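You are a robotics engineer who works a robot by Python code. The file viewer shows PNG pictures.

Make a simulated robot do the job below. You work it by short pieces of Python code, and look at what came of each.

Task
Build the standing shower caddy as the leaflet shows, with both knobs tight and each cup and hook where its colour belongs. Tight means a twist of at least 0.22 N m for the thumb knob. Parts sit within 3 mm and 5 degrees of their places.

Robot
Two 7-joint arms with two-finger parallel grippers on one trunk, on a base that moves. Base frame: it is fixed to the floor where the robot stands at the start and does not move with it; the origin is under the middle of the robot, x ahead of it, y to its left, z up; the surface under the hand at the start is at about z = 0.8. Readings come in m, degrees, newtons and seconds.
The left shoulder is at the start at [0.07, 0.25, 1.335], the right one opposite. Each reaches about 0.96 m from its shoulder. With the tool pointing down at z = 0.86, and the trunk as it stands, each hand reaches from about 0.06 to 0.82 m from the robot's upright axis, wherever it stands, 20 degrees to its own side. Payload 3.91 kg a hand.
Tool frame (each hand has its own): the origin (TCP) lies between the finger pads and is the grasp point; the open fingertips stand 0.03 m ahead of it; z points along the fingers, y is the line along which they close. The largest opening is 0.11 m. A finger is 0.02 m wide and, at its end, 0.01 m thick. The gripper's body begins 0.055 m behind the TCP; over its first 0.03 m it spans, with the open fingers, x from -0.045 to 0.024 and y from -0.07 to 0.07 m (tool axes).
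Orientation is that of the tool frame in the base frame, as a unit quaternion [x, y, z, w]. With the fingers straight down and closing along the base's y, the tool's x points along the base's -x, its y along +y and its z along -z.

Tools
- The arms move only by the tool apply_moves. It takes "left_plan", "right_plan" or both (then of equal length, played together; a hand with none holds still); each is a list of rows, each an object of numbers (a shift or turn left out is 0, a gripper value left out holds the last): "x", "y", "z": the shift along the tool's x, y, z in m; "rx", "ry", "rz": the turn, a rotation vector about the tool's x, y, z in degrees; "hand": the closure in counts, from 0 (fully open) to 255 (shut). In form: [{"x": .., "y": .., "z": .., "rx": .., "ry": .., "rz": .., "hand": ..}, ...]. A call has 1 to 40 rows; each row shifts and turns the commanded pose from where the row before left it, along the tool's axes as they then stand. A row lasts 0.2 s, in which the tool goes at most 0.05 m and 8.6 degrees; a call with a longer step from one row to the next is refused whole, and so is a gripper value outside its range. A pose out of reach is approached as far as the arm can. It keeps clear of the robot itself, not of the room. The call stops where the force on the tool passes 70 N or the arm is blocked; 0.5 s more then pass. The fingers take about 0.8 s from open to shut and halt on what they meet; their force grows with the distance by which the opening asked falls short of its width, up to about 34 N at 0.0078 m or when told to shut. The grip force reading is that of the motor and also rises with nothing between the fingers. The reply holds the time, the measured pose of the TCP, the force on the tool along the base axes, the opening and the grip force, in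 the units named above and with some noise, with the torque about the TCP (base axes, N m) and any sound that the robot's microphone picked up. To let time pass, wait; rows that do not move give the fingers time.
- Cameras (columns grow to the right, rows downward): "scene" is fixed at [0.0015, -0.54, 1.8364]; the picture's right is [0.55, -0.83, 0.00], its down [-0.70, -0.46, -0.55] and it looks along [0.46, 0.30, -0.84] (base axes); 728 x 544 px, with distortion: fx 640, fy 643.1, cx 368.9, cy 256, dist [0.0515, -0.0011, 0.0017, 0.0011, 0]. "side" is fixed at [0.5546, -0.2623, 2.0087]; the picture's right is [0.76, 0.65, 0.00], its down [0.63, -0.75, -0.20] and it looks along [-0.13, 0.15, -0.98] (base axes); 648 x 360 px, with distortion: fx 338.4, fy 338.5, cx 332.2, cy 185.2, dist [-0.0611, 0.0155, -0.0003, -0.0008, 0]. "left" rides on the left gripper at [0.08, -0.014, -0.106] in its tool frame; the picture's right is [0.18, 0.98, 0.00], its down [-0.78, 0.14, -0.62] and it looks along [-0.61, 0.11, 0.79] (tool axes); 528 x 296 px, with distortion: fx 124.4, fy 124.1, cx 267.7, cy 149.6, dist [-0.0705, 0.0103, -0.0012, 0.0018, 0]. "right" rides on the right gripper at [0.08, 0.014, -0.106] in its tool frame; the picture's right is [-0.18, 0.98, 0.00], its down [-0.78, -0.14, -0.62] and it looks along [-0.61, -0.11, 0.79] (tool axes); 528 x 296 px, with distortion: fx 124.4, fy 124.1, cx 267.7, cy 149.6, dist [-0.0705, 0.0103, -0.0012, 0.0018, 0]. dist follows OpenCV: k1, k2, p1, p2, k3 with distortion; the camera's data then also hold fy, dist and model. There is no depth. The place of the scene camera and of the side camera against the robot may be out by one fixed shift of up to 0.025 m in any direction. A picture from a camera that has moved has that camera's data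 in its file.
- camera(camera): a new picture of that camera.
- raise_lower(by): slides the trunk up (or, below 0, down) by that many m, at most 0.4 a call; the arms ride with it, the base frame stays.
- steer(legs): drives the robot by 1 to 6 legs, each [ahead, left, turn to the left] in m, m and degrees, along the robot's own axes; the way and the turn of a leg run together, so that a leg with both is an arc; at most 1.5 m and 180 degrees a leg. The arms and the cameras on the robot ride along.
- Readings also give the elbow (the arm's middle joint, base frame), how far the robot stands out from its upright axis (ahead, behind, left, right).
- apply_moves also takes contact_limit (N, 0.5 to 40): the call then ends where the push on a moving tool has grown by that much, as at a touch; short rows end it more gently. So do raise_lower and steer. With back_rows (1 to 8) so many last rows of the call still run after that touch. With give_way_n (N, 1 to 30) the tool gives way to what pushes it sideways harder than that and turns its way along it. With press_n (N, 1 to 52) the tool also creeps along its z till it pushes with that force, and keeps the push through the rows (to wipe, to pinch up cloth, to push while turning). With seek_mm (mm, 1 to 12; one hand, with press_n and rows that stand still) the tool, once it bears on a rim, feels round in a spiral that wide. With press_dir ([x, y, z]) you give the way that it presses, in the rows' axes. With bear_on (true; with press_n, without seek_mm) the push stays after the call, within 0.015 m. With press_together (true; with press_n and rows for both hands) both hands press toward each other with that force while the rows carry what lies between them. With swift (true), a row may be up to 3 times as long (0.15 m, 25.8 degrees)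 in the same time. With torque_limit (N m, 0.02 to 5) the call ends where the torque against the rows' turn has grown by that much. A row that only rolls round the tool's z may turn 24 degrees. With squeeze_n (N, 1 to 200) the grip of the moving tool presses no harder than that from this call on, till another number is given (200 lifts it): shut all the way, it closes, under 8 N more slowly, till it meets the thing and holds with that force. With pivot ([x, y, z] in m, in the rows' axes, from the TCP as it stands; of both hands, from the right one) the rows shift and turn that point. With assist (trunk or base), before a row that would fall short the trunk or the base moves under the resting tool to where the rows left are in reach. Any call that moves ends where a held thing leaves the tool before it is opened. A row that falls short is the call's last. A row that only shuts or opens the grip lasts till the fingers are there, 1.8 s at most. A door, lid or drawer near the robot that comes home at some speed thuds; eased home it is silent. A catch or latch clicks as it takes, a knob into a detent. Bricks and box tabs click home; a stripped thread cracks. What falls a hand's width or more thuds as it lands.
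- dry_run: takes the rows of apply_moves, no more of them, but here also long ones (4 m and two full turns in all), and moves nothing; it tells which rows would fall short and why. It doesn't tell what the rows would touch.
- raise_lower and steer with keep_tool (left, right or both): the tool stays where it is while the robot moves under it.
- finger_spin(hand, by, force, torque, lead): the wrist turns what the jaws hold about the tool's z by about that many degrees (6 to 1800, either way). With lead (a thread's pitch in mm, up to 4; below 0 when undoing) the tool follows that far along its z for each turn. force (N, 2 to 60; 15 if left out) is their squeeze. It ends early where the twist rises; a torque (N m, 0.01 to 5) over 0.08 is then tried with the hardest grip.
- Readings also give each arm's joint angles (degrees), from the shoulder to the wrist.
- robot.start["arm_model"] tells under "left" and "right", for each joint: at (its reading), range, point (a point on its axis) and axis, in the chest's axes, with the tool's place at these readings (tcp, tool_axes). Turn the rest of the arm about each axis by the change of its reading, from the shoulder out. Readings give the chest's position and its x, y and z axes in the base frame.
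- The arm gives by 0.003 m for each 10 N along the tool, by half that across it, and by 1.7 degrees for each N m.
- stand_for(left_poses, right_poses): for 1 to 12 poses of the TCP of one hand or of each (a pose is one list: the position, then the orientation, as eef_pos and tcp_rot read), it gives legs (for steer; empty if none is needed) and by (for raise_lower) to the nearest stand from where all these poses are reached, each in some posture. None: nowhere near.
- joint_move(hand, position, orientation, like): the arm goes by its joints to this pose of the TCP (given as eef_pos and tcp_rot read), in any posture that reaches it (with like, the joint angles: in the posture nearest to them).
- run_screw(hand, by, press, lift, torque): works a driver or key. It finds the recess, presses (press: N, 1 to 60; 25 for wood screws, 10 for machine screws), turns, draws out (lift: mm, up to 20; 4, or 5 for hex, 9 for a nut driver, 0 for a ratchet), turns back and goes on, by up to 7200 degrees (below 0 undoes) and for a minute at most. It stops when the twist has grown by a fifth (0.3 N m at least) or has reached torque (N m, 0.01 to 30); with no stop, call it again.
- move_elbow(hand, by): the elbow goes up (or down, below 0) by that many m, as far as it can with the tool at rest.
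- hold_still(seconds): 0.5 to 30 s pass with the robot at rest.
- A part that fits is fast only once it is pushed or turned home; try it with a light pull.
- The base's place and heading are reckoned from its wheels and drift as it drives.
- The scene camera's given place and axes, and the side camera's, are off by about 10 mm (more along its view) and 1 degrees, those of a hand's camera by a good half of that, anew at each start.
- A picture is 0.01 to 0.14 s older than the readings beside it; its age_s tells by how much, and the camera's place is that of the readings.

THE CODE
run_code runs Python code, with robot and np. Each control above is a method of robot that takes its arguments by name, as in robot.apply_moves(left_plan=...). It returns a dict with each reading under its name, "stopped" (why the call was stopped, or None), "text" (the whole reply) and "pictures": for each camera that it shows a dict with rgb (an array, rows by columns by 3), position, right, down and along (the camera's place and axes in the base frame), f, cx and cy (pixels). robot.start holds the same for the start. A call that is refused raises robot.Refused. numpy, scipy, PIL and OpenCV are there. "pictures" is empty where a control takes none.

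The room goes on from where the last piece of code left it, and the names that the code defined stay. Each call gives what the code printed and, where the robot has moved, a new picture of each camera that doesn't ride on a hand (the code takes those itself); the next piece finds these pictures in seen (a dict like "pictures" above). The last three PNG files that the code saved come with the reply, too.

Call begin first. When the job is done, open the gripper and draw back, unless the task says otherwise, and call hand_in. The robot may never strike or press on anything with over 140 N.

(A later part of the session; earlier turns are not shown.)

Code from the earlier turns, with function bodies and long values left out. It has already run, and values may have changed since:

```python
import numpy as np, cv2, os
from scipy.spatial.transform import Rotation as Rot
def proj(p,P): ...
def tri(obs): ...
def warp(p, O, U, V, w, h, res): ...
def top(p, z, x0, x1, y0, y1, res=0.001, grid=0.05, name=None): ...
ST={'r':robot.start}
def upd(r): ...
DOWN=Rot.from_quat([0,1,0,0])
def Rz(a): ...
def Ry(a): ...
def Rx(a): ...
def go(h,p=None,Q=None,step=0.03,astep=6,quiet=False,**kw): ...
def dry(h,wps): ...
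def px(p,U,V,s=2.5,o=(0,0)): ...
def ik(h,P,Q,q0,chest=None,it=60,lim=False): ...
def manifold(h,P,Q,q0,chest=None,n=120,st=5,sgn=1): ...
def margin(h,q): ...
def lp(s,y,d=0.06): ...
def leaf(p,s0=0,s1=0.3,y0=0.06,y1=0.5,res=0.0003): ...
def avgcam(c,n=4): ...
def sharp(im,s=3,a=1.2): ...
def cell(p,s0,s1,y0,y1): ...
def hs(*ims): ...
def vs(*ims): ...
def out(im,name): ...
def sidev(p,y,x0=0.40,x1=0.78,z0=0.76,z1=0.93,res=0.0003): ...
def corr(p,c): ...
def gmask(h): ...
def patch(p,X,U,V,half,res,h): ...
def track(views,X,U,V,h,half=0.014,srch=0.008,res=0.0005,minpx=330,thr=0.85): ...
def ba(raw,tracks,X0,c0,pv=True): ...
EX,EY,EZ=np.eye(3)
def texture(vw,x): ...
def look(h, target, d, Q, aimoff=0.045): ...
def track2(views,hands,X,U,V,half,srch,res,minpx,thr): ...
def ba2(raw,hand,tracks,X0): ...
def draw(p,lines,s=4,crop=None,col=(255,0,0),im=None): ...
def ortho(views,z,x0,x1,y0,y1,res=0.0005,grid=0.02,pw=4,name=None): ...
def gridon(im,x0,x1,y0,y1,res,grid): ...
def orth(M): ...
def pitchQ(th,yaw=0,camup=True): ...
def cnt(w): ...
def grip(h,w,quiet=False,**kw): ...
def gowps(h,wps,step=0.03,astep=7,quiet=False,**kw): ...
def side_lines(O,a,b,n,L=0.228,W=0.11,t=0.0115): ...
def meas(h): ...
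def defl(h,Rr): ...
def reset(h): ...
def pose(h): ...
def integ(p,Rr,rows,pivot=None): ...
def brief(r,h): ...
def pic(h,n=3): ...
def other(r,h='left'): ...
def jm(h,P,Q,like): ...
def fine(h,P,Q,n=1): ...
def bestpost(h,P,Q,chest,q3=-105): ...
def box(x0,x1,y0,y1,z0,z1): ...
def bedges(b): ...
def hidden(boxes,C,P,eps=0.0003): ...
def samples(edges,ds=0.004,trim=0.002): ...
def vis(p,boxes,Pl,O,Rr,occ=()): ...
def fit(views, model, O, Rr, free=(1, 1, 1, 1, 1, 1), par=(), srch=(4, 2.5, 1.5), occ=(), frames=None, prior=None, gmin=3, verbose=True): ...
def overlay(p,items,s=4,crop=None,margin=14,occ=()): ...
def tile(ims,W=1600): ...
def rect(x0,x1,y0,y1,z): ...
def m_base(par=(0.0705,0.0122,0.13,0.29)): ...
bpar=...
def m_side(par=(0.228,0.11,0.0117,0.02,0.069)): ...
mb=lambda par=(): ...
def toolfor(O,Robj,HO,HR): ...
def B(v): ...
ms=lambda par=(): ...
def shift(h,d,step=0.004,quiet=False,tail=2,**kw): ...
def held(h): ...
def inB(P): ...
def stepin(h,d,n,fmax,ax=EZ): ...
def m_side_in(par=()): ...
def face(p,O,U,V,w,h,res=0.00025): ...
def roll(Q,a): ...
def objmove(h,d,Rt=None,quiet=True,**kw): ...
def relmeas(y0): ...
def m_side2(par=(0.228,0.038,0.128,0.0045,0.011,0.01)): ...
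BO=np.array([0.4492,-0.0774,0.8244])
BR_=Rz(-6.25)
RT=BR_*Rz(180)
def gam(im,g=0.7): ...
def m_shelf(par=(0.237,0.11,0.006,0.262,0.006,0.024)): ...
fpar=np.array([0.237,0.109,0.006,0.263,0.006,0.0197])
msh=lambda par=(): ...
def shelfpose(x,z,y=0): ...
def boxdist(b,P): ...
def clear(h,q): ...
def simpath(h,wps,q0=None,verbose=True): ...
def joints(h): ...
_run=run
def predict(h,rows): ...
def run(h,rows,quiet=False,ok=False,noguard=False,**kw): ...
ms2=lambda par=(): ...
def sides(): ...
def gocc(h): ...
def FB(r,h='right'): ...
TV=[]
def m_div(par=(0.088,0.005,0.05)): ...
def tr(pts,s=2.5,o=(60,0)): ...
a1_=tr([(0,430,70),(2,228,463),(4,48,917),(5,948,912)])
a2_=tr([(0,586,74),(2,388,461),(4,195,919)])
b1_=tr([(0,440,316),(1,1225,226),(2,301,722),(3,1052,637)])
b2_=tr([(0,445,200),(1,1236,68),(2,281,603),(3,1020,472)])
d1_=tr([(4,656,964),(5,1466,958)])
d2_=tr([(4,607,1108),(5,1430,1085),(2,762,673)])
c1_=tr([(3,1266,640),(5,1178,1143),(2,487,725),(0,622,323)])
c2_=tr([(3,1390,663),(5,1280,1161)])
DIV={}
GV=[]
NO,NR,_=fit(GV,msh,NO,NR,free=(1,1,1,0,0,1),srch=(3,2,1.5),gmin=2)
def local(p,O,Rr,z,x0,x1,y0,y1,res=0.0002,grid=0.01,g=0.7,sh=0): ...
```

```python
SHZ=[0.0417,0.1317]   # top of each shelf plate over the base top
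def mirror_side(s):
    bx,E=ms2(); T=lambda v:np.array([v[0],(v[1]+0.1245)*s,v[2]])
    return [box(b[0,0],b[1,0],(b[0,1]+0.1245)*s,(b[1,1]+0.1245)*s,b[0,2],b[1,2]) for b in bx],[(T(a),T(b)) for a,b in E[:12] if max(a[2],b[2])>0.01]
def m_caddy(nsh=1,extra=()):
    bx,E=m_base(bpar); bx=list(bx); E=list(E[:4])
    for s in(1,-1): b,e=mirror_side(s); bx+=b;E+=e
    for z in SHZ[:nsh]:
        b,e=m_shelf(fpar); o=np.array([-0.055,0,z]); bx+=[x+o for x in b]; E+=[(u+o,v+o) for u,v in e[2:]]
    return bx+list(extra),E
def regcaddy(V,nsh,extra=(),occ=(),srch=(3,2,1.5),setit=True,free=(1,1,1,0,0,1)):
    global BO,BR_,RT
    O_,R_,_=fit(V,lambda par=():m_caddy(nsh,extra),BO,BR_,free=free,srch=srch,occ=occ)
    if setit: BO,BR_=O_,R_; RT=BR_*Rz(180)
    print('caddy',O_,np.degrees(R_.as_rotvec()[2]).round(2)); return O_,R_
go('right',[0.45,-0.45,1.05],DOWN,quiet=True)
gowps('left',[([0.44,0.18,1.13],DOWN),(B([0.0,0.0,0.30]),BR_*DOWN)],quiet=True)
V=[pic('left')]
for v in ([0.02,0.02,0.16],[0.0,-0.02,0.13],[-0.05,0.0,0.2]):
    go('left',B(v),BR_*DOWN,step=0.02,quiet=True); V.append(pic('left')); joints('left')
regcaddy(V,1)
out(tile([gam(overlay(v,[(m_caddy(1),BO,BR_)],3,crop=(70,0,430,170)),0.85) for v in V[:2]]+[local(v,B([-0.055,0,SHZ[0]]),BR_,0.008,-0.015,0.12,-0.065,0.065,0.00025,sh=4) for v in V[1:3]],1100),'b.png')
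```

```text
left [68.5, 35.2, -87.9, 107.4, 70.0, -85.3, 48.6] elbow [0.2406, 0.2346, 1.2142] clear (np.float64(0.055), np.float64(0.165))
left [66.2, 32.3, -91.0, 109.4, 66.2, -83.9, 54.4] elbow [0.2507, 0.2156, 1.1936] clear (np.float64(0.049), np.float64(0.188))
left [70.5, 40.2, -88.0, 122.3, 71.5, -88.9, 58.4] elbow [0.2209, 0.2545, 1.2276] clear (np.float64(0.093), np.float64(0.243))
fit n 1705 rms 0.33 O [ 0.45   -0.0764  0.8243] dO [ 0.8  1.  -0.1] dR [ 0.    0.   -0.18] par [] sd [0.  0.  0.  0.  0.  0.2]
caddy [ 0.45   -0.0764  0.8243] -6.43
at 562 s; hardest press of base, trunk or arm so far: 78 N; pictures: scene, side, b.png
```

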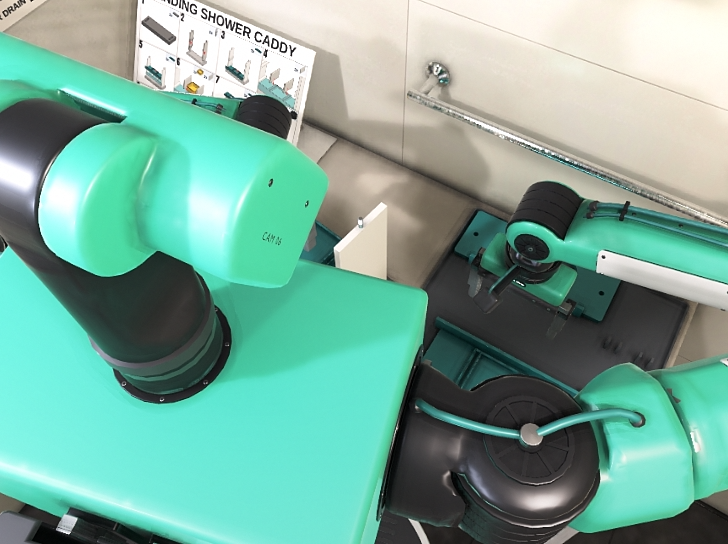

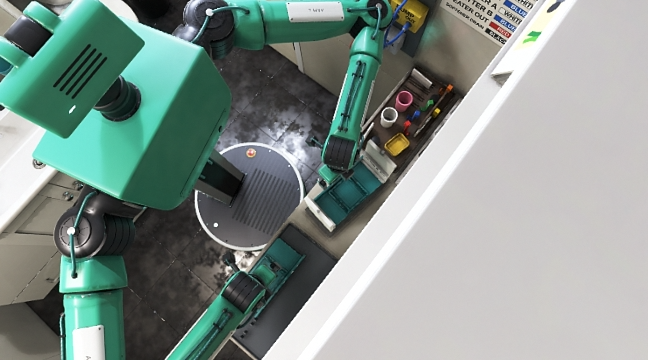

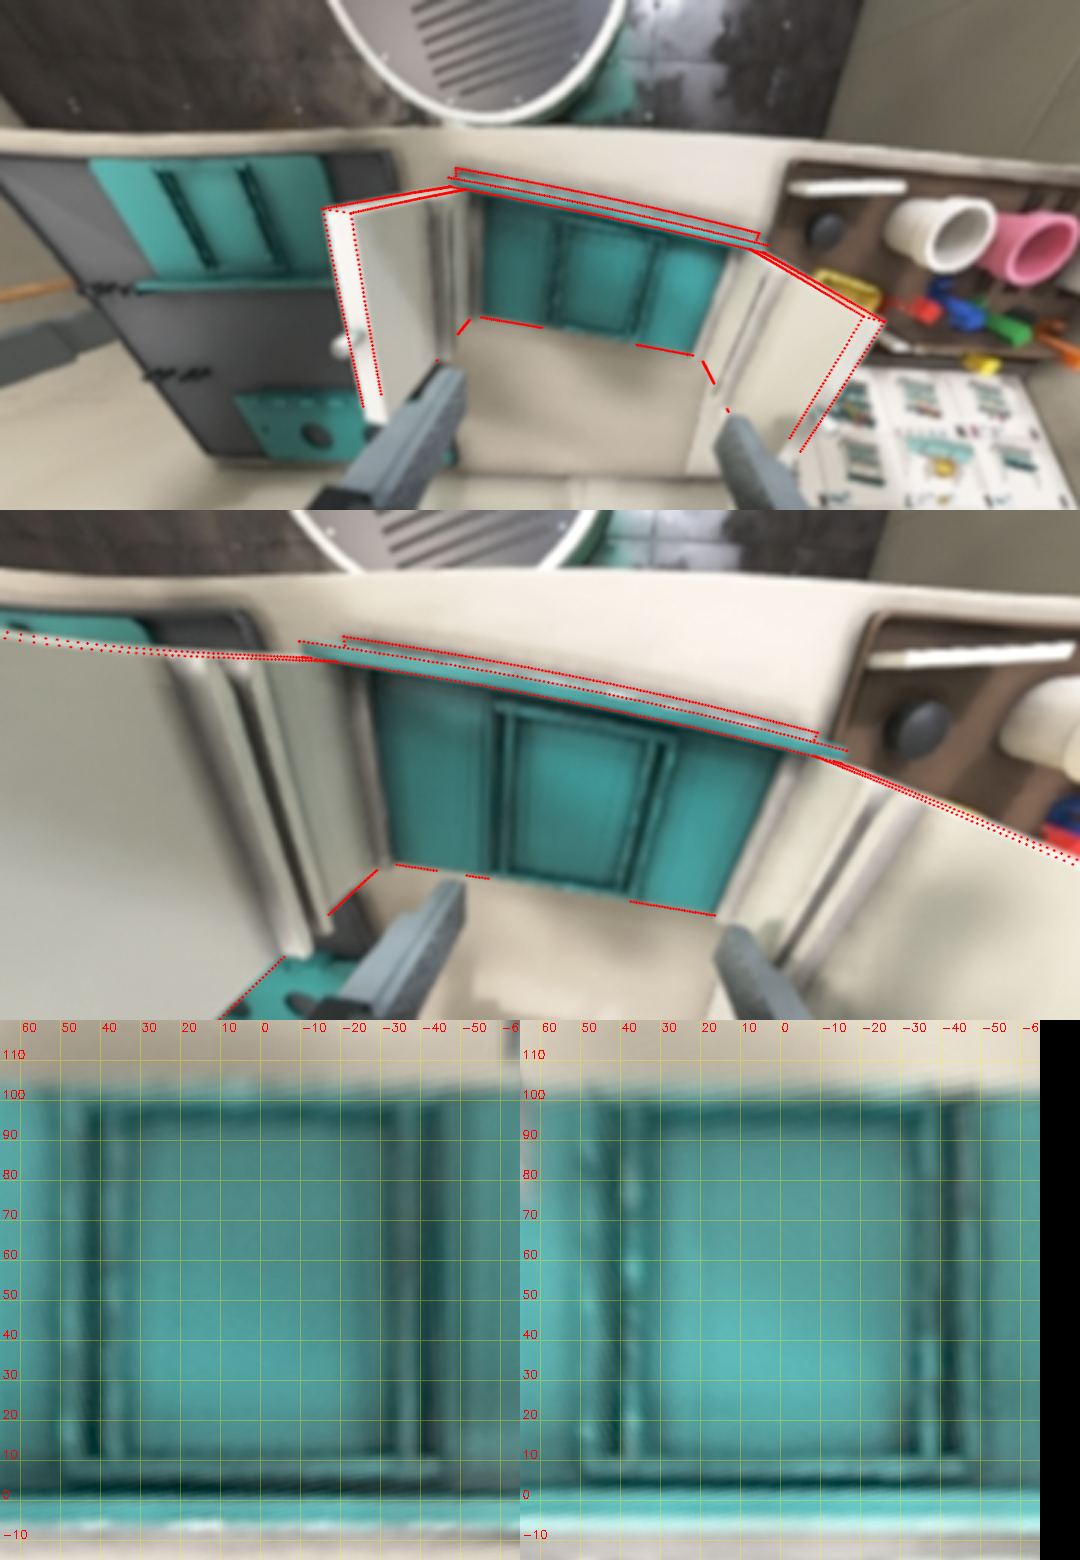

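```python
dpar=(0.088,0.006,0.044); md=lambda par=():m_div(dpar)
go('left',B([-0.05,0,0.31]),BR_*DOWN,quiet=True)
other(robot.move_elbow(hand='left',by=0.08))
DO,DR,_=DIV['a']; Qa=DR*Rz(180)*DOWN; print(Qa.apply(EX))
gowps('left',[([0.37,0.16,1.13],Qa),(DO+[0,0.0,0.09],Qa)],quiet=True); grip('left',0.03,quiet=True); V=[pic('left')]
go('left',DO+[0,0,0.045],Qa,step=0.015,quiet=True); V.append(pic('left')); joints('left')
DO,DR,_=fit(V+[TV[0],TV[2]],md,DO,DR,free=(1,1,0,0,0,1),srch=(2,1.5,1.2),gmin=5); print(np.degrees(DR.as_rotvec()))
out(tile([overlay(v,[(md(),DO,DR)],6) for v in V]),'a.png')
Qa=DR*Rz(180)*DOWN
r=go('left',DO+[0,0,0.010],Qa,step=0.006,contact_limit=3); assert not r['stopped']
grip('left',0.0,squeeze_n=15); run('left',[{},{}],quiet=True)
p,Rr=pose('left'); HO=Rr.inv().apply(DO-p); HR=Rr.inv()*DR
r=shift('left',[0,0,0.07],step=0.012)
pl=pic('left'); p,Rr=pl['tp'],pl['tR']
out(overlay(pl,[(md(),p+Rr.apply(HO),Rr*HR)],8),'b.png')
```

```text
left t 565.1 p [ 0.4    -0.0716  1.1349] z [ 0.002  0.002 -1.   ] x [-0.994  0.106 -0.002] F [0.6, 0.5, -0.5] T [0.0, 0.0, 0.02] w 0.1101 g 0.1 stop: None
[0.0159, -0.3258, 17.3] [0.0188, -0.3264, 1.3376] [0.493, 0.29, 0.565, 0.669]
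left [94.1, 40.3, -96.5, 125.2, 90.1, -85.1, 61.1] elbow [0.2341, 0.2624, 1.3587] clear (np.float64(0.164), np.float64(0.284))
right [89.5, 62.2, -108.5, 137.2, 75.6, -77.3, 94.0] elbow [0.4506, -0.8127, 1.3266] clear (np.float64(0.212), np.float64(0.201))
[-0.1365  0.9906  0.    ]
left [72.8, 61.9, -108.9, 110.0, 68.3, -61.7, -44.7] elbow [0.0855, 0.3185, 1.2696] clear (np.float64(0.047), None)
fit n 295 rms 0.29 O [0.3553 0.1397 0.8503] dO [-0.3  0.   0. ] dR [ 0.    0.   -0.25] par [] sd [0.  0.2 0.  0.  0.  1.3]
[ 0.      0.     97.5925]
left t 574.8 p [0.356  0.1407 0.8624] z [-0.     0.003 -1.   ] x [-0.134  0.991  0.003] F [0.7, -0.4, -0.9] T [0.01, -0.03, 0.03] w 0.03 g 0.0 stop: None
left t 576.7 p [0.3562 0.1405 0.8625] z [-0.002  0.004 -1.   ] x [-0.134  0.991  0.004] F [0.5, 0.3, -0.4] T [0.02, 0.0, 0.0] w 0.0051 g 15.3 stop: None
left t 578.9 p [0.3554 0.1414 0.9325] z [-0.002  0.004 -1.   ] x [-0.134  0.991  0.004] F [-0.1, -0.1, 0.0] T [0.0, 0.01, 0.0] w 0.0051 g 15.0 stop: None
at 579 s; hardest press of base, trunk or arm so far: 78 N; pictures: scene, side, a.png, b.png
```

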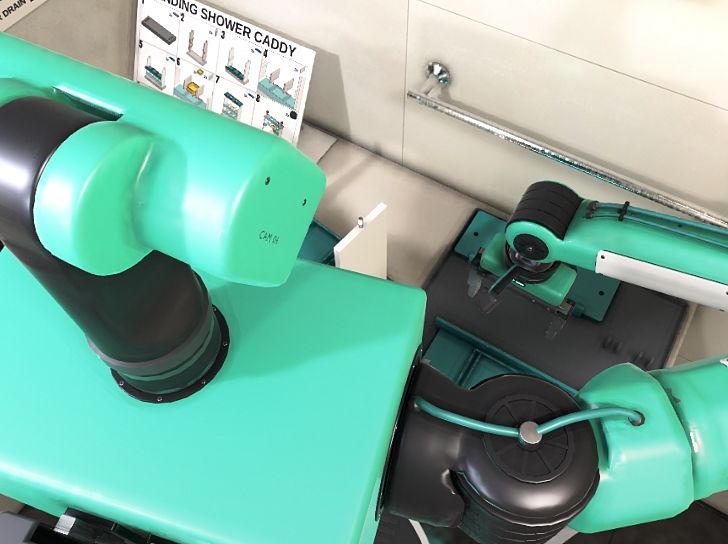

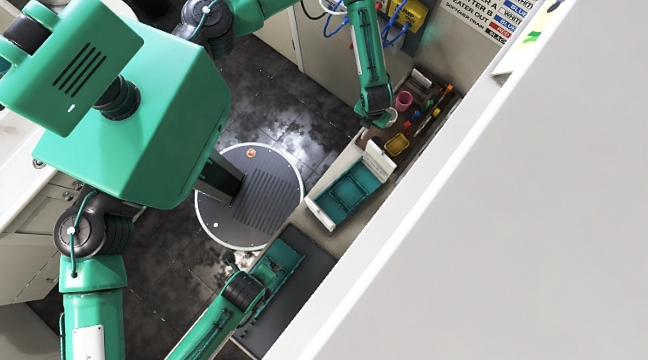

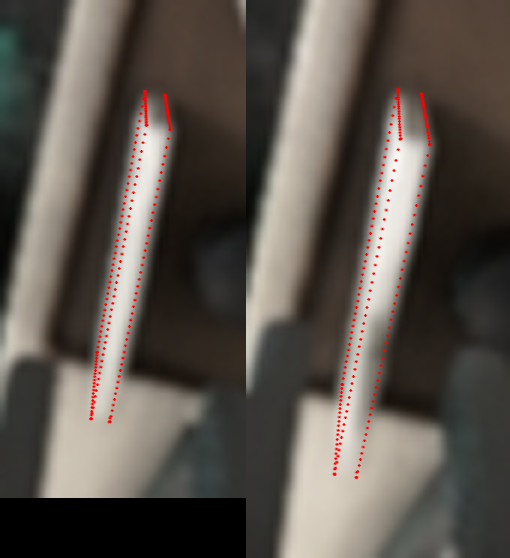

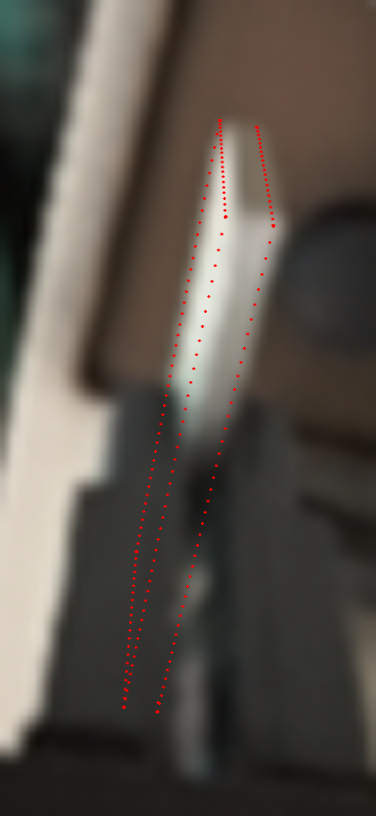

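```python
def fingers(h):
    w=ST['r'][h+'_width']/2; p=pose(h)[0]; Rr=meas(h)[1]
    return [([box(-.01,.01,s*w,s*(w+.01),-.06,.03) for s in(1,-1)]+[box(-.01,.01,s*w,s*(w+.018),-.06,.006) for s in(1,-1)],p,Rr)]
def nomask(p):
    q=dict(p); m=np.full((296,528),255,np.uint8)
    poly=[(140,296),(150,230),(165,185),(180,168),(365,150),(372,185),(400,235),(400,296)] if p['h']=='right' else [(130,296),(132,250),(158,195),(165,165),(360,182),(370,215),(396,265),(396,296)]
    cv2.fillPoly(m,[np.array(poly)],0); q['mask']=m; return q
def m_ribs(par=()):
    bx,E=m_shelf(fpar); bx=[bx[0],bx[1]]; E=list(E[3:7]); z=0.008
    for y in(0.047,0.037,-0.037,-0.047): bx.append(box(0.007,0.103,y-0.0015,y+0.0015,0,z))
    bx+=[box(0.007,0.0105,-.047,.047,0,z),box(0.0995,0.103,-.047,.047,0,z)]
    E+=[(np.array([0.0105,-0.033,z]),np.array([0.0105,0.033,z]))]
    return bx,E
# in-hand: centred and square between the pads
Mx=np.round(HR.as_matrix()); HR=Rot.from_matrix(Mx); HO[1]=0; print(HO,Mx)
O1,R1_,_=fit([nomask(pl)],md,p+Rr.apply(HO),Rr*HR,free=(1,1,0,0,0,0),occ=fingers('left'),srch=(2,1.5),prior=[.001]*3+[.01]*3); print('in hand',Rr.inv().apply(O1-p))
HO[0]=Rr.inv().apply(O1-p)[0]
Rd=BR_*Rz(180)
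def divpose(y,lev,dz): return toolfor(B([0,y,SHZ[lev]+0.044+dz]),Rd,HO,HR)
print(divpose(0.042,0,0)[1].apply(EX))
wps=[([0.37,0.15,1.15],Qa),(B([0,0.03,0.33]),BR_*DOWN),divpose(0.042,0,0.1),divpose(0.042,0,0.016)]
simpath('left',wps+[divpose(0.042,0,0)])
gowps('left',wps[:2],quiet=True); joints('left')
other(robot.move_elbow(hand='left',by=0.04))
simpath('left',wps[2:]+[divpose(0.042,0,0)])
```

```text
[-0.0004  0.      0.011 ] [[ 1.  0.  0.]
 [ 0. -1. -0.]
 [ 0.  0. -1.]]
fit n 46 rms 0.31 O [0.3562 0.1415 0.9208] dO [0.4 1.  0. ] dR [0. 0. 0.] par [] sd [0.1 0.2 0.  0.  0.  0. ]
in hand [0.0005 0.0005 0.011 ]
[-0.9937  0.1121  0.    ]
[ 96.  69. -96. 119.  91. -88. -50.] elbow [0.05 0.33 1.35] wrist [0.37 0.15 1.34] m 25 e 0.0 clear 0.05 None
[ 96.  39. -96. 115.  93. -86.  51.] elbow [0.24 0.25 1.37] wrist [ 0.45 -0.05  1.34] m 24 e 0.0 clear 0.141 None
[  85.   39. -103.  111.   80.  -76.   50.] elbow [0.24 0.25 1.3 ] wrist [ 0.46 -0.03  1.21] m 30 e 0.0 clear 0.046 None
[  78.   36. -107.  105.   73.  -70.   50.] elbow [0.25 0.24 1.26] wrist [ 0.46 -0.03  1.13] m 34 e 0.0 clear 0.027 None
[  76.   36. -107.  104.   72.  -69.   49.] elbow [0.25 0.24 1.25] wrist [ 0.46 -0.03  1.11] m 39 e 0.0 clear 0.018 None
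left [97.6, 39.7, -96.4, 115.7, 94.7, -85.9, 51.4] elbow [0.2379, 0.2538, 1.3722] clear (np.float64(0.161), None)
left t 585.7 p [ 0.4535 -0.0464  1.1536] z [-0.002 -0.006 -1.   ] x [-0.993  0.114  0.002] F [-0.2, -1.2, 0.1] T [-0.02, 0.02, 0.05] w 0.0051 g 15.3 stop: None
[0.0159, -0.3258, 17.3] [0.0175, -0.3276, 1.3307] [0.552, 0.29, 0.559, 0.669]
left [105.7, 38.2, -106.3, 115.7, 98.5, -78.8, 50.7] elbow [0.2373, 0.2489, 1.4113] clear (np.float64(0.162), None)
right [91.7, 62.2, -109.8, 137.5, 76.8, -77.0, 94.1] elbow [0.4517, -0.8124, 1.3288] clear (np.float64(0.214), np.float64(0.202))
[  94.   37. -114.  111.   85.  -69.   51.] elbow [0.25 0.24 1.35] wrist [ 0.46 -0.03  1.21] m 28 e 0.0 clear 0.046 None
[  86.   34. -117.  106.   78.  -63.   51.] elbow [0.27 0.23 1.3 ] wrist [ 0.46 -0.03  1.13] m 30 e 0.0 clear 0.027 None
[  85.   33. -118.  104.   77.  -62.   51.] elbow [0.27 0.23 1.29] wrist [ 0.46 -0.03  1.11] m 29 e 0.0 clear 0.021 None
at 586 s; hardest press of base, trunk or arm so far: 78 N; pictures: scene, side
```

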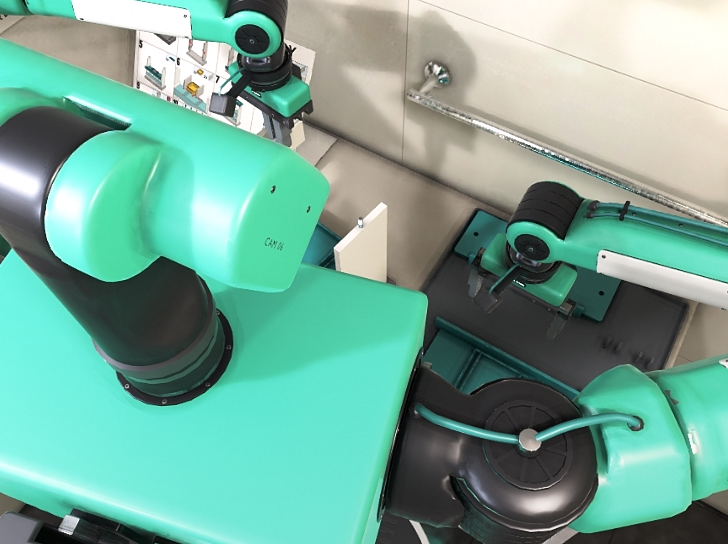

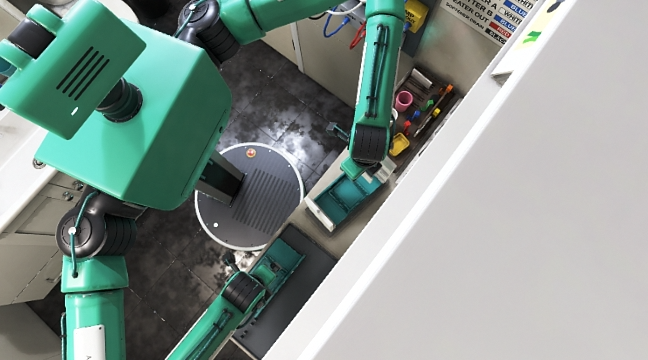

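```python
go('left',*divpose(0.042,0,0.16),step=0.02,quiet=True)
r=go('left',*divpose(0.042,0,0.016),step=0.006,contact_limit=3); assert not r['stopped']
print(fine('left',*divpose(0.042,0,0.016))); joints('left')
def divcheck(h,y,lev,name='a.png'):
    pl=pic(h); p,Rr=pl['tp'],pl['tR']; O_,R_=p+Rr.apply(HO),Rr*HR
    occ=fingers(h)+[(md()[0],O_,R_)]
    b1,r1=regcaddy([nomask(pl)],lev+1,occ=occ,srch=(2,1.5),setit=False,free=(1,1,0,0,0,1))
    O1,_,_=fit([nomask(pl)],md,O_,R_,free=(1,1,0,0,0,0),occ=fingers(h),srch=(2,1.5),prior=[.001]*3+[.01]*3)
    e=r1.inv().apply(O1+R_.apply([0,0,-0.044])-b1)-[0,y,SHZ[lev]]; print('bottom centre rel. groove mm',np.round(e*1000,1),'yaw',np.round(np.degrees((r1.inv()*R_).as_euler('xyz')),2))
    g=[b1+r1.apply([x,y+s*0.0035,SHZ[lev]+0.008]) for x,s in[(-.0445,1),(.0445,1),(.0445,-1),(-.0445,-1),(-.0445,1)]]
    c=proj(pl,B([-0.01,y,SHZ[lev]+0.02])).astype(int); crop=(c[0]-50,max(0,c[1]-60),c[0]+50,c[1]+50)
    out(hs(gam(draw(pl,[],8,crop),0.8),draw(pl,[g],8,crop,(255,255,0),gam(overlay(nomask(pl),[(md(),O1,R_)],8,crop),0.8))),name)
    return e
e=divcheck('left',0.042,0)
```

```text
left t 594.0 p [ 0.4531 -0.0334  0.9368] z [ 0.     0.004 -1.   ] x [-0.993  0.116  0.   ] F [-0.1, 0.5, -0.7] T [0.01, -0.01, -0.01] w 0.0051 g 14.7 stop: None
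(array([-0.1, -0.4,  0.1]), array([ 0.04, -0.04,  0.39]))
left [86.0, 34.3, -117.0, 107.0, 76.9, -63.2, 53.1] elbow [0.2666, 0.2347, 1.2998] clear (np.float64(0.031), None)
fit n 345 rms 0.3 O [ 0.4508 -0.0762  0.8243] dO [0.8 0.3 0. ] dR [ 0.    0.   -0.07] par [] sd [0.  0.1 0.  0.  0.  0.3]
caddy [ 0.4508 -0.0762  0.8243] -6.51
fit n 37 rms 0.26 O [ 0.4544 -0.0348  0.9261] dO [-0.2  0.3  0. ] dR [0. 0. 0.] par [] sd [0.4 0.1 0.  0.  0.  0. ]
bottom centre rel. groove mm [-1.1 -0.5 16.1] yaw [  -0.05    0.03 -179.54]
at 595 s; hardest press of base, trunk or arm so far: 78 N; pictures: scene, side, a.png
```

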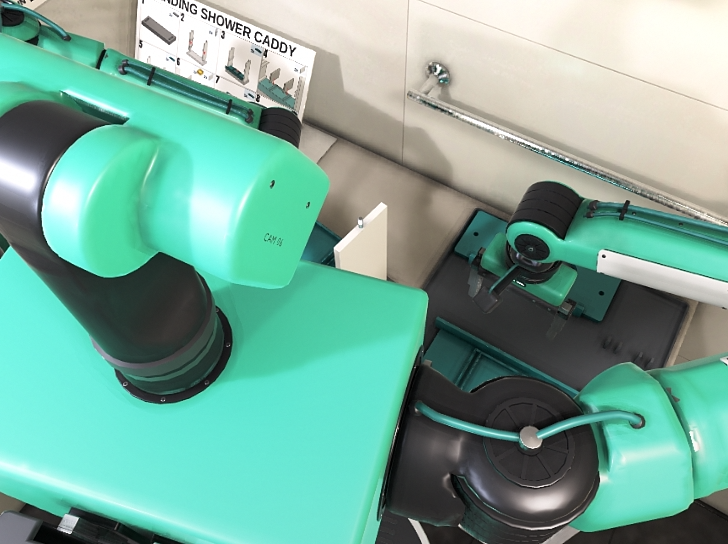

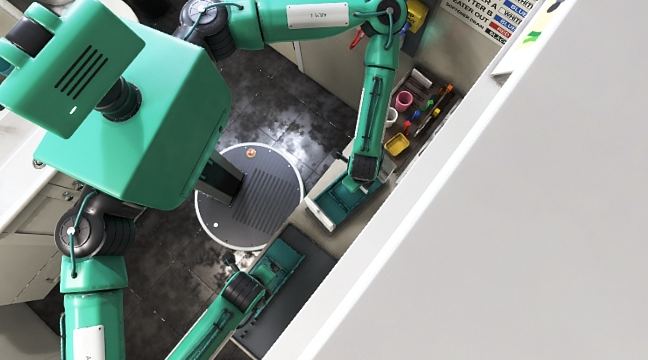

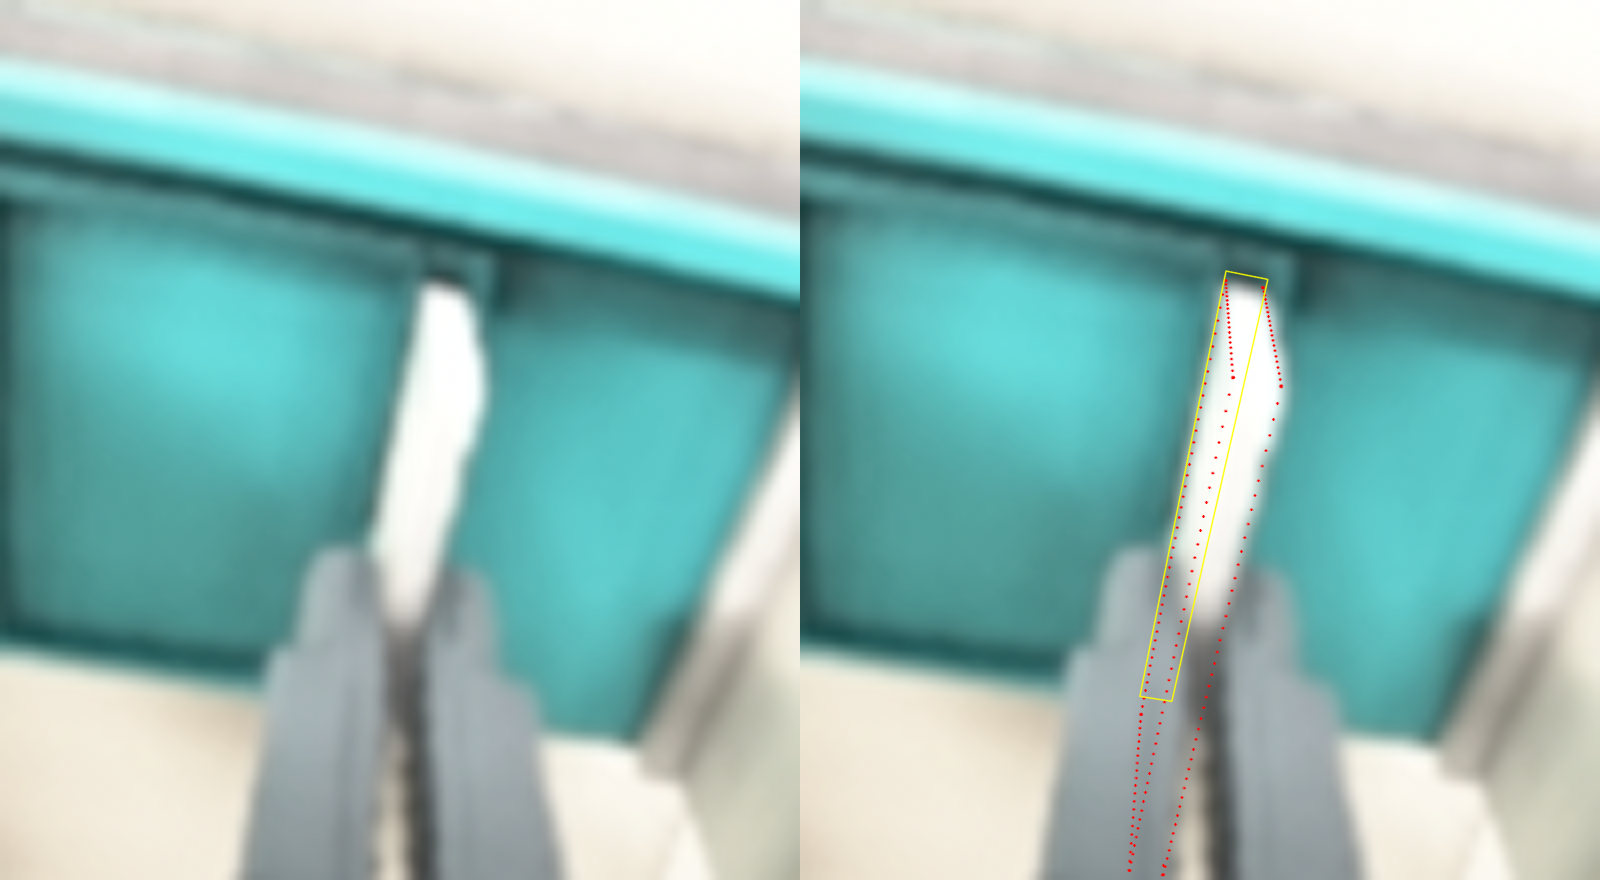

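```python
objmove('left',BR_.apply([0.0008,0.0006,0]),Rz(-0.2)*Rd)
r=shift('left',[0,0,-0.019],step=0.0015,contact_limit=3)
print(np.round((inB(held('left')[0])-[0,0.042,SHZ[0]+0.044])*1000,1),FB(r,'left'))
```

```text
left t 597.4 p [ 0.4574 -0.0364  0.9286] z [-0.004  0.004 -1.   ] x [-0.993  0.118  0.004] F [-0.6, 0.1, -0.2] T [0.05, -0.02, -0.01] w 0.0051 g 14.6 stop: stopped in row 9 (left hand): the force on the tool changed by as much as was asked; the commanded pose now lies on the row's line, as far along as the tool got
[ 1.6 -0.7  6.4] (array([-0.6,  0. , -0.2]), array([ 0.05, -0.01, -0.01]))
at 597 s; hardest press of base, trunk or arm so far: 78 N; pictures: scene, side
```

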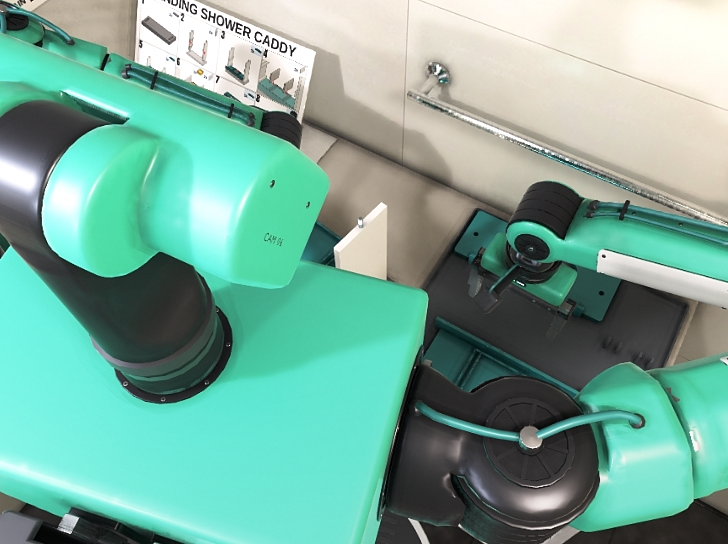

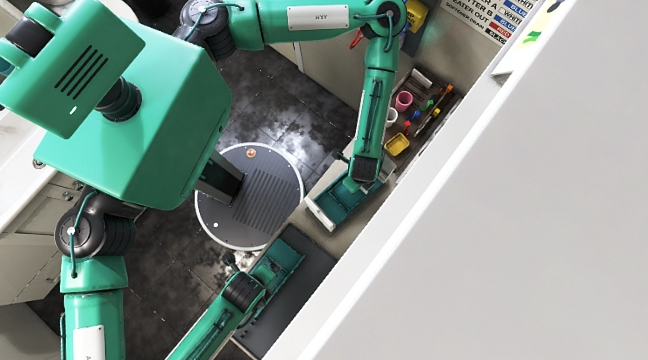

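```python
def ft(h,n=6):
    F=[];T=[]
    for i in range(n):
        r=upd(robot.hold_still(seconds=0.5)); F.append(r[h+'_wrist_force']); T.append(r[h+'_ft_torque'])
    return np.round(BR_.inv().apply(np.mean(F,0)),2),np.round(BR_.inv().apply(np.mean(T,0)),3)
e=divcheck('left',0.042,0)
print(ft('left'))
shift('left',[0,0,-0.001],quiet=True); print(ft('left'))
shift('left',[0,0,-0.0005],quiet=True); print(ft('left'))
```

```text
fit n 322 rms 0.28 O [ 0.4512 -0.0774  0.8243] dO [ 1.2 -0.9  0. ] dR [ 0.    0.   -0.16] par [] sd [0.  0.1 0.  0.  0.  0.3]
caddy [ 0.4512 -0.0774  0.8243] -6.59
fit n 40 rms 0.24 O [ 0.4563 -0.0353  0.9164] dO [0.1 0.3 0. ] dR [0. 0. 0.] par [] sd [0.4 0.1 0.  0.  0.  0. ]
bottom centre rel. groove mm [0.2 0.5 6.4] yaw [ -0.1   -0.04 179.72]
(array([-0.15,  0.42, -0.38]), array([ 0.013,  0.015, -0.008]))
(array([-1.28,  0.53,  1.2 ]), array([0.035, 0.004, 0.023]))
(array([-1.81, -0.49, -0.42]), array([-0.022,  0.091,  0.018]))
at 608 s; hardest press of base, trunk or arm so far: 78 N; pictures: scene, side, a.png
```

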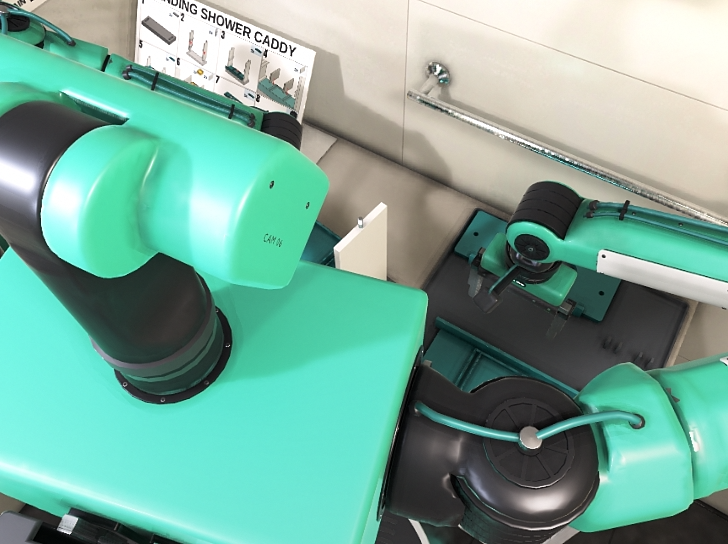

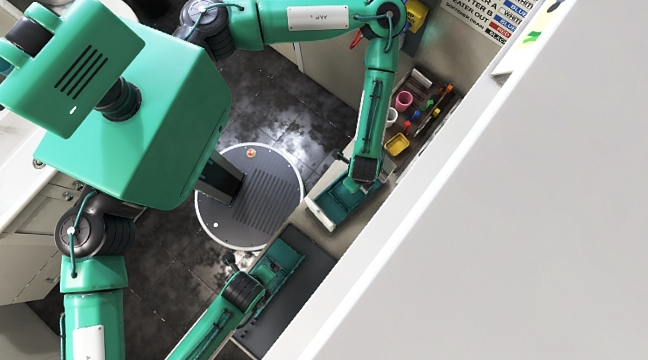

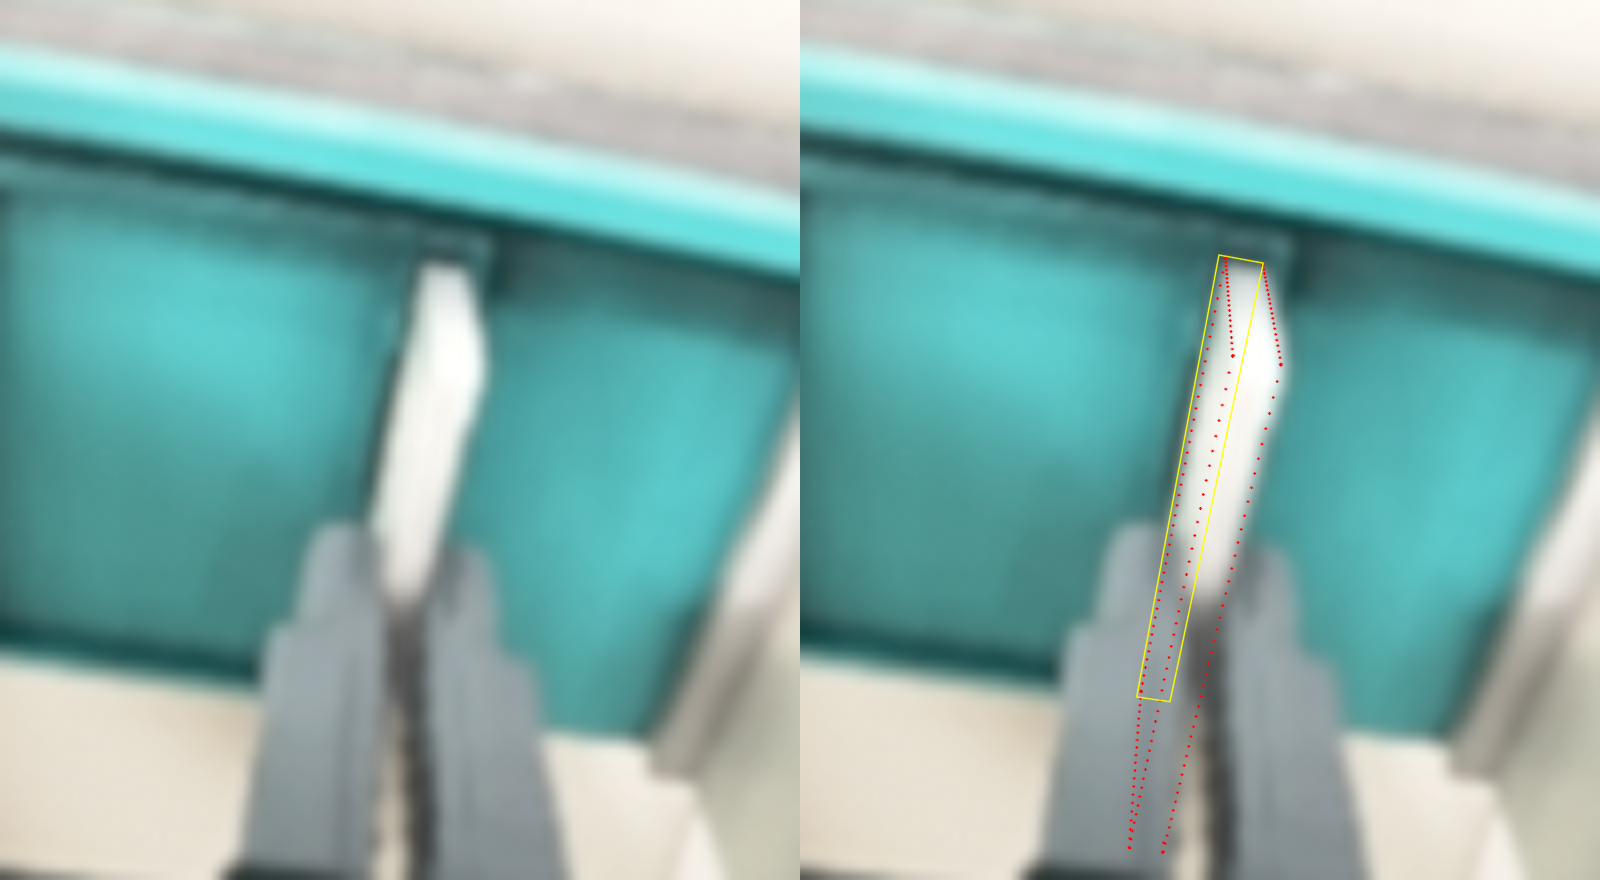

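```python
shift('left',BR_.apply([-0.0005,0,0]),quiet=True)
def divz(h,y,lev): 
    pm,Rm=meas(h); return np.round((inB(pm+Rm.apply(HO))-[0,y,SHZ[lev]+0.044])*1000,1)
for i in range(9):
    r=shift('left',[0,0,-0.001],quiet=True,tail=4); F=FB(r,'left'); print(divz('left',0.042,0),F)
    if F[0][2]>4: break
```

```text
[ 0.9 -0.1  3.8] (array([-1.9,  0.4, -0.6]), array([0.01, 0.09, 0.02]))
[ 0.7 -0.4  3.5] (array([-1. ,  1.8, -0.1]), array([0.08, 0.04, 0.07]))
[0.9 0.  2.3] (array([-1.1, -0.6, -0.8]), array([-0.04,  0.09,  0.  ]))
[1.  0.3 2.2] (array([-1.8, -1. ,  2.2]), array([-0.04,  0.14,  0.03]))
[1.  0.3 2.1] (array([-0.1, -0. ,  4.7]), array([-0.  ,  0.18,  0.03]))
at 614 s; hardest press of base, trunk or arm so far: 78 N; pictures: scene, side
```

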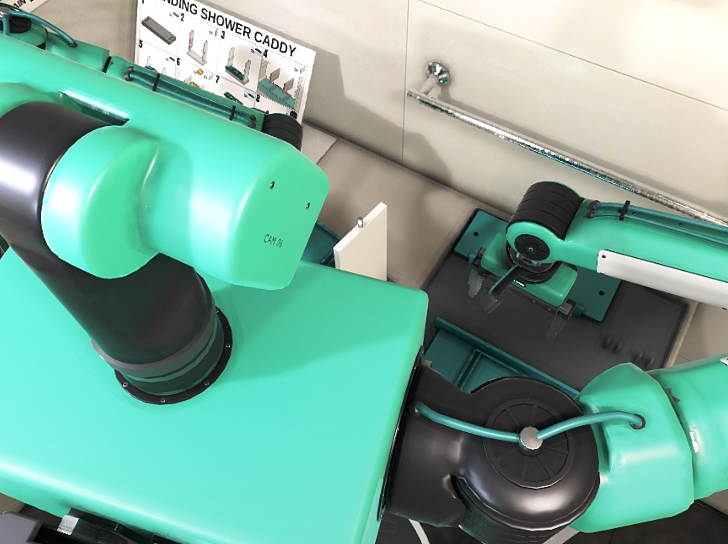

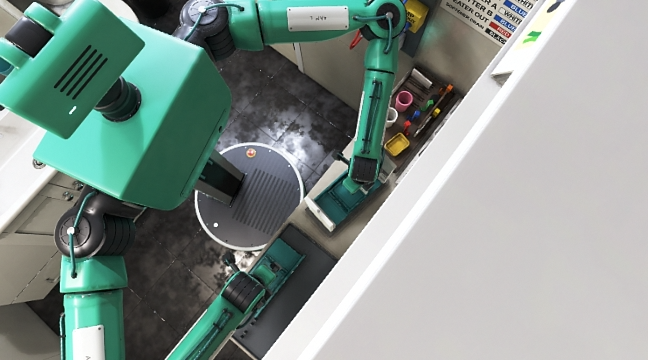

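```python
for i in range(3):
    r=shift('left',[0,0,-0.001],quiet=True,tail=4); F=FB(r,'left'); print(divz('left',0.042,0),F)
    if F[0][2]>9: break
shift('left',[0,0,0.002],quiet=True)
grip('left',0.02,quiet=True)
shift('left',[0,0,0.035],step=0.008,quiet=True); V=[pic('left')]
def press_top(h,P,Q,fm=7):
    # shut fingertips onto P; returns fingertip height at touch
    grip(h,0.0,quiet=True,squeeze_n=15)
    go(h,np.array(P)+[0,0,0.03+0.007],Q,step=0.01,quiet=True)
    r=_run(h,[{'z':0.0015}]*8,quiet=True,contact_limit=fm) if False else shift(h,[0,0,-0.014],step=0.0015,contact_limit=fm,quiet=True,tail=1)
    z=meas(h)[0][2]-0.03; shift(h,[0,0,0.012],quiet=True); return z
for x in(0.025,-0.025):
    z=press_top('left',B([x,0.042,SHZ[0]+0.044]),BR_*DOWN); print('top over shelf',round((z-BO[2]-SHZ[0])*1000,1))
z=press_top('left',B([-0.058,0.02,SHZ[0]+0.045]),BR_*DOWN) if False else None
go('left',B([-0.01,0.0,0.15]),BR_*DOWN,step=0.012,quiet=True); grip('left',0.11,quiet=True); V.append(pic('left'))
go('left',B([-0.03,-0.03,0.13]),BR_*DOWN,step=0.012,quiet=True); V.append(pic('left'))
b1,r1=regcaddy(V[1:],1,setit=False,extra=[box(-.044,.044,.039,.045,SHZ[0],SHZ[0]+.044)])
O1,R1_,_=fit(V[1:],md,B([0,0.042,SHZ[0]+0.044]),BR_,srch=(2,1.5),prior=[.001,.001,.003,.02,.03,.01],occ=[(m_caddy(1)[0][:-1],BO,BR_)])
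print(np.round((r1.inv().apply(O1-b1)-[0,0.042,SHZ[0]+0.044])*1000,1),np.degrees((r1.inv()*R1_).as_rotvec()))
out(tile([gam(overlay(v,[(md(),B([0,0.042,SHZ[0]+0.044]),BR_)],7,margin=25),0.85) for v in V[1:]]),'a.png')
```

```text
[1.  0.2 2. ] (array([-0.7,  0. ,  6.6]), array([-0.01,  0.19,  0.05]))
[1.  0.1 2. ] (array([-0.9, -0.8,  9.3]), array([ 0.02,  0.18, -0.01]))
left t 624.3 p [ 0.4796 -0.0378  0.9414] z [ 0.002 -0.    -1.   ] x [-0.994  0.112 -0.002] F [-0.7, -0.4, 0.5] T [-0.02, -0.02, 0.01] w 0.0001 g 0.1 stop: stopped in row 7 (left hand): the force on the tool changed by as much as was asked; the commanded pose now lies on the row's line, as far along as the tool got
top over shelf 45.2
left t 630.7 p [ 0.4279 -0.0314  0.9417] z [-0.002 -0.004 -1.   ] x [-0.994  0.112  0.002] F [-0.4, 0.3, 0.3] T [-0.02, 0.02, 0.05] w 0.0001 g 0.1 stop: stopped in row 8 (left hand): the force on the tool changed by as much as was asked; the commanded pose now lies on the row's line, as far along as the tool got
top over shelf 45.8
fit n 830 rms 0.31 O [ 0.4501 -0.0754  0.8246] dO [0.1 1.  0.3] dR [ 0.   0.  -0.2] par [] sd [0.  0.1 0.  0.  0.  0.3]
caddy [ 0.4501 -0.0754  0.8246] -6.63
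fit n 158 rms 0.26 O [ 0.4542 -0.0354  0.9144] dO [-0.6 -0.7  4.4] dR [ 1.81 -0.19 -0.22] par [] sd [0.3 0.2 0.6 3.5 8.6 3.1]
[-0.6 -1.8  4.1] [ 1.8205  0.0135 -0.0279]
at 636 s; hardest press of base, trunk or arm so far: 78 N; pictures: scene, side, a.png
```

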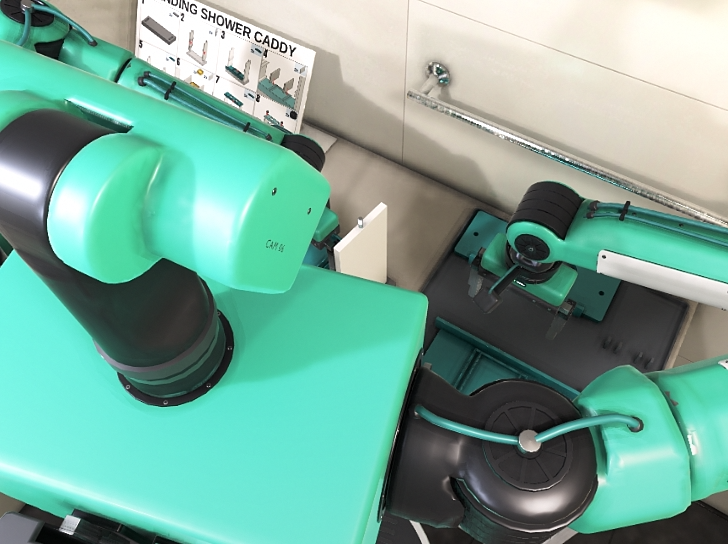

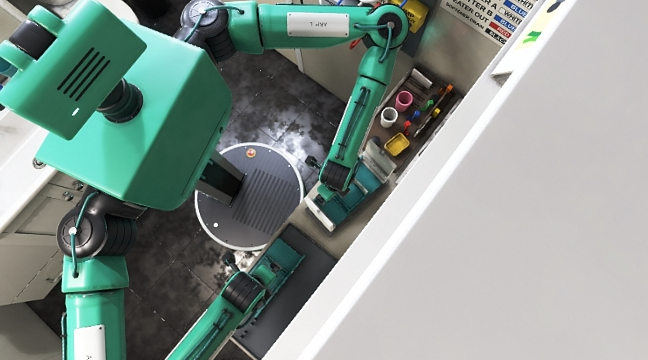

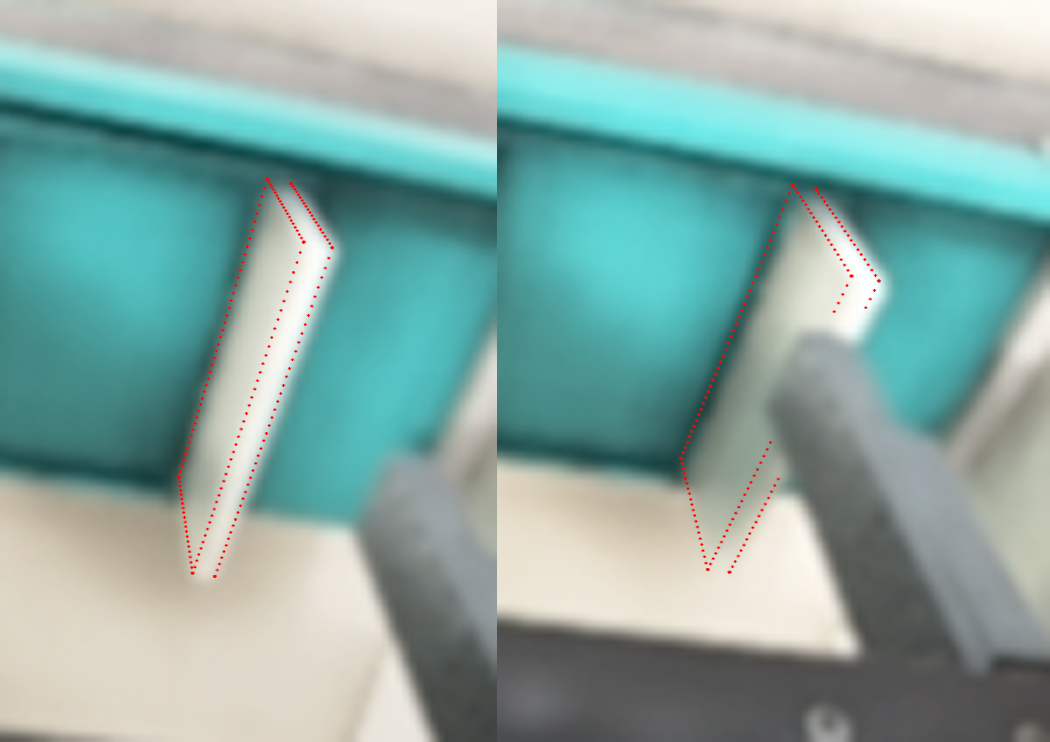

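```python
dpar=(0.088,0.006,0.045)
z=press_top('left',B([0.0,0.0,SHZ[0]]),BR_*DOWN,4); print('shelf top over base',round((z-BO[2])*1000,1))
go('left',B([-0.01,0,0.31]),BR_*DOWN,quiet=True); grip('left',0.106,quiet=True)
DO,DR,_=DIV['b']; DR=DR*Rz(180); DO=DO+[0,0,0.0007]
def endQ(DR,al): return DR*Rx(-al)*Rz(-90)*DOWN
Qb=endQ(DR,15); print(Qb.as_matrix()); zb=Qb.apply(EZ)
Gb=DO+[0,0,-0.015]-zb*0.03
wps=[([0.45,0.17,1.14],Rz(-93)*DOWN),(Gb-zb*0.12,Qb),(Gb-zb*0.04,Qb),(Gb,Qb)]
simpath('left',wps)
gowps('left',wps[:2],quiet=True); V=[pic('left')]
go('left',*wps[2],step=0.012,contact_limit=4,quiet=True); V.append(pic('left')); joints('left')
DO,DR,_=fit(V+TV[:4],md,DO,DR,free=(1,1,1,0,0,1),srch=(2,1.5,1.2),gmin=5); print(np.degrees(DR.as_rotvec()))
out(tile([overlay(v,[(md(),DO,DR)],6,margin=35) for v in V]),'a.png')
```

```text
left t 646.1 p [ 0.4514 -0.0781  0.8979] z [-0.004  0.002 -1.   ] x [-0.993  0.118  0.004] F [0.8, 0.1, -0.4] T [-0.01, 0.01, -0.01] w 0.0 g 7.0 stop: stopped in row 7 (left hand): the force on the tool changed by as much as was asked; the commanded pose now lies on the row's line, as far along as the tool got
shelf top over base 42.6
[[ 0.0474  0.9988 -0.0127]
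 [ 0.9648 -0.0491 -0.2585]
 [-0.2588 -0.     -0.9659]]
[ 101.   59. -105.  104.   94.  -84.  -67.] elbow [0.11 0.31 1.37] wrist [0.45 0.17 1.33] m 26 e 0.0 clear 0.124 None
[  83.   54. -106.   91.  101.  -65.  -78.] elbow [0.15 0.3  1.3 ] wrist [0.48 0.2  1.16] m 34 e 0.0 clear 0.075 None
[  77.   49. -108.   87.   98.  -58.  -77.] elbow [0.17 0.29 1.26] wrist [0.48 0.18 1.09] m 39 e 0.0 clear 0.052 None
[  73.   47. -108.   84.   97.  -54.  -78.] elbow [0.18 0.28 1.24] wrist [0.47 0.17 1.05] m 39 e 0.0 clear 0.041 None
left [76.8, 50.0, -107.5, 88.4, 97.8, -57.8, -76.6] elbow [0.1696, 0.2921, 1.2633] clear (np.float64(0.052), None)
fit n 478 rms 0.26 O [0.4717 0.1089 0.8515] dO [-0.   0.5  0.8] dR [ 0.   0.  -0.2] par [] sd [0.1 0.1 0.1 0.  0.  1.7]
[-0.     -0.     -3.0101]
at 660 s; hardest press of base, trunk or arm so far: 78 N; pictures: scene, side, a.png
```

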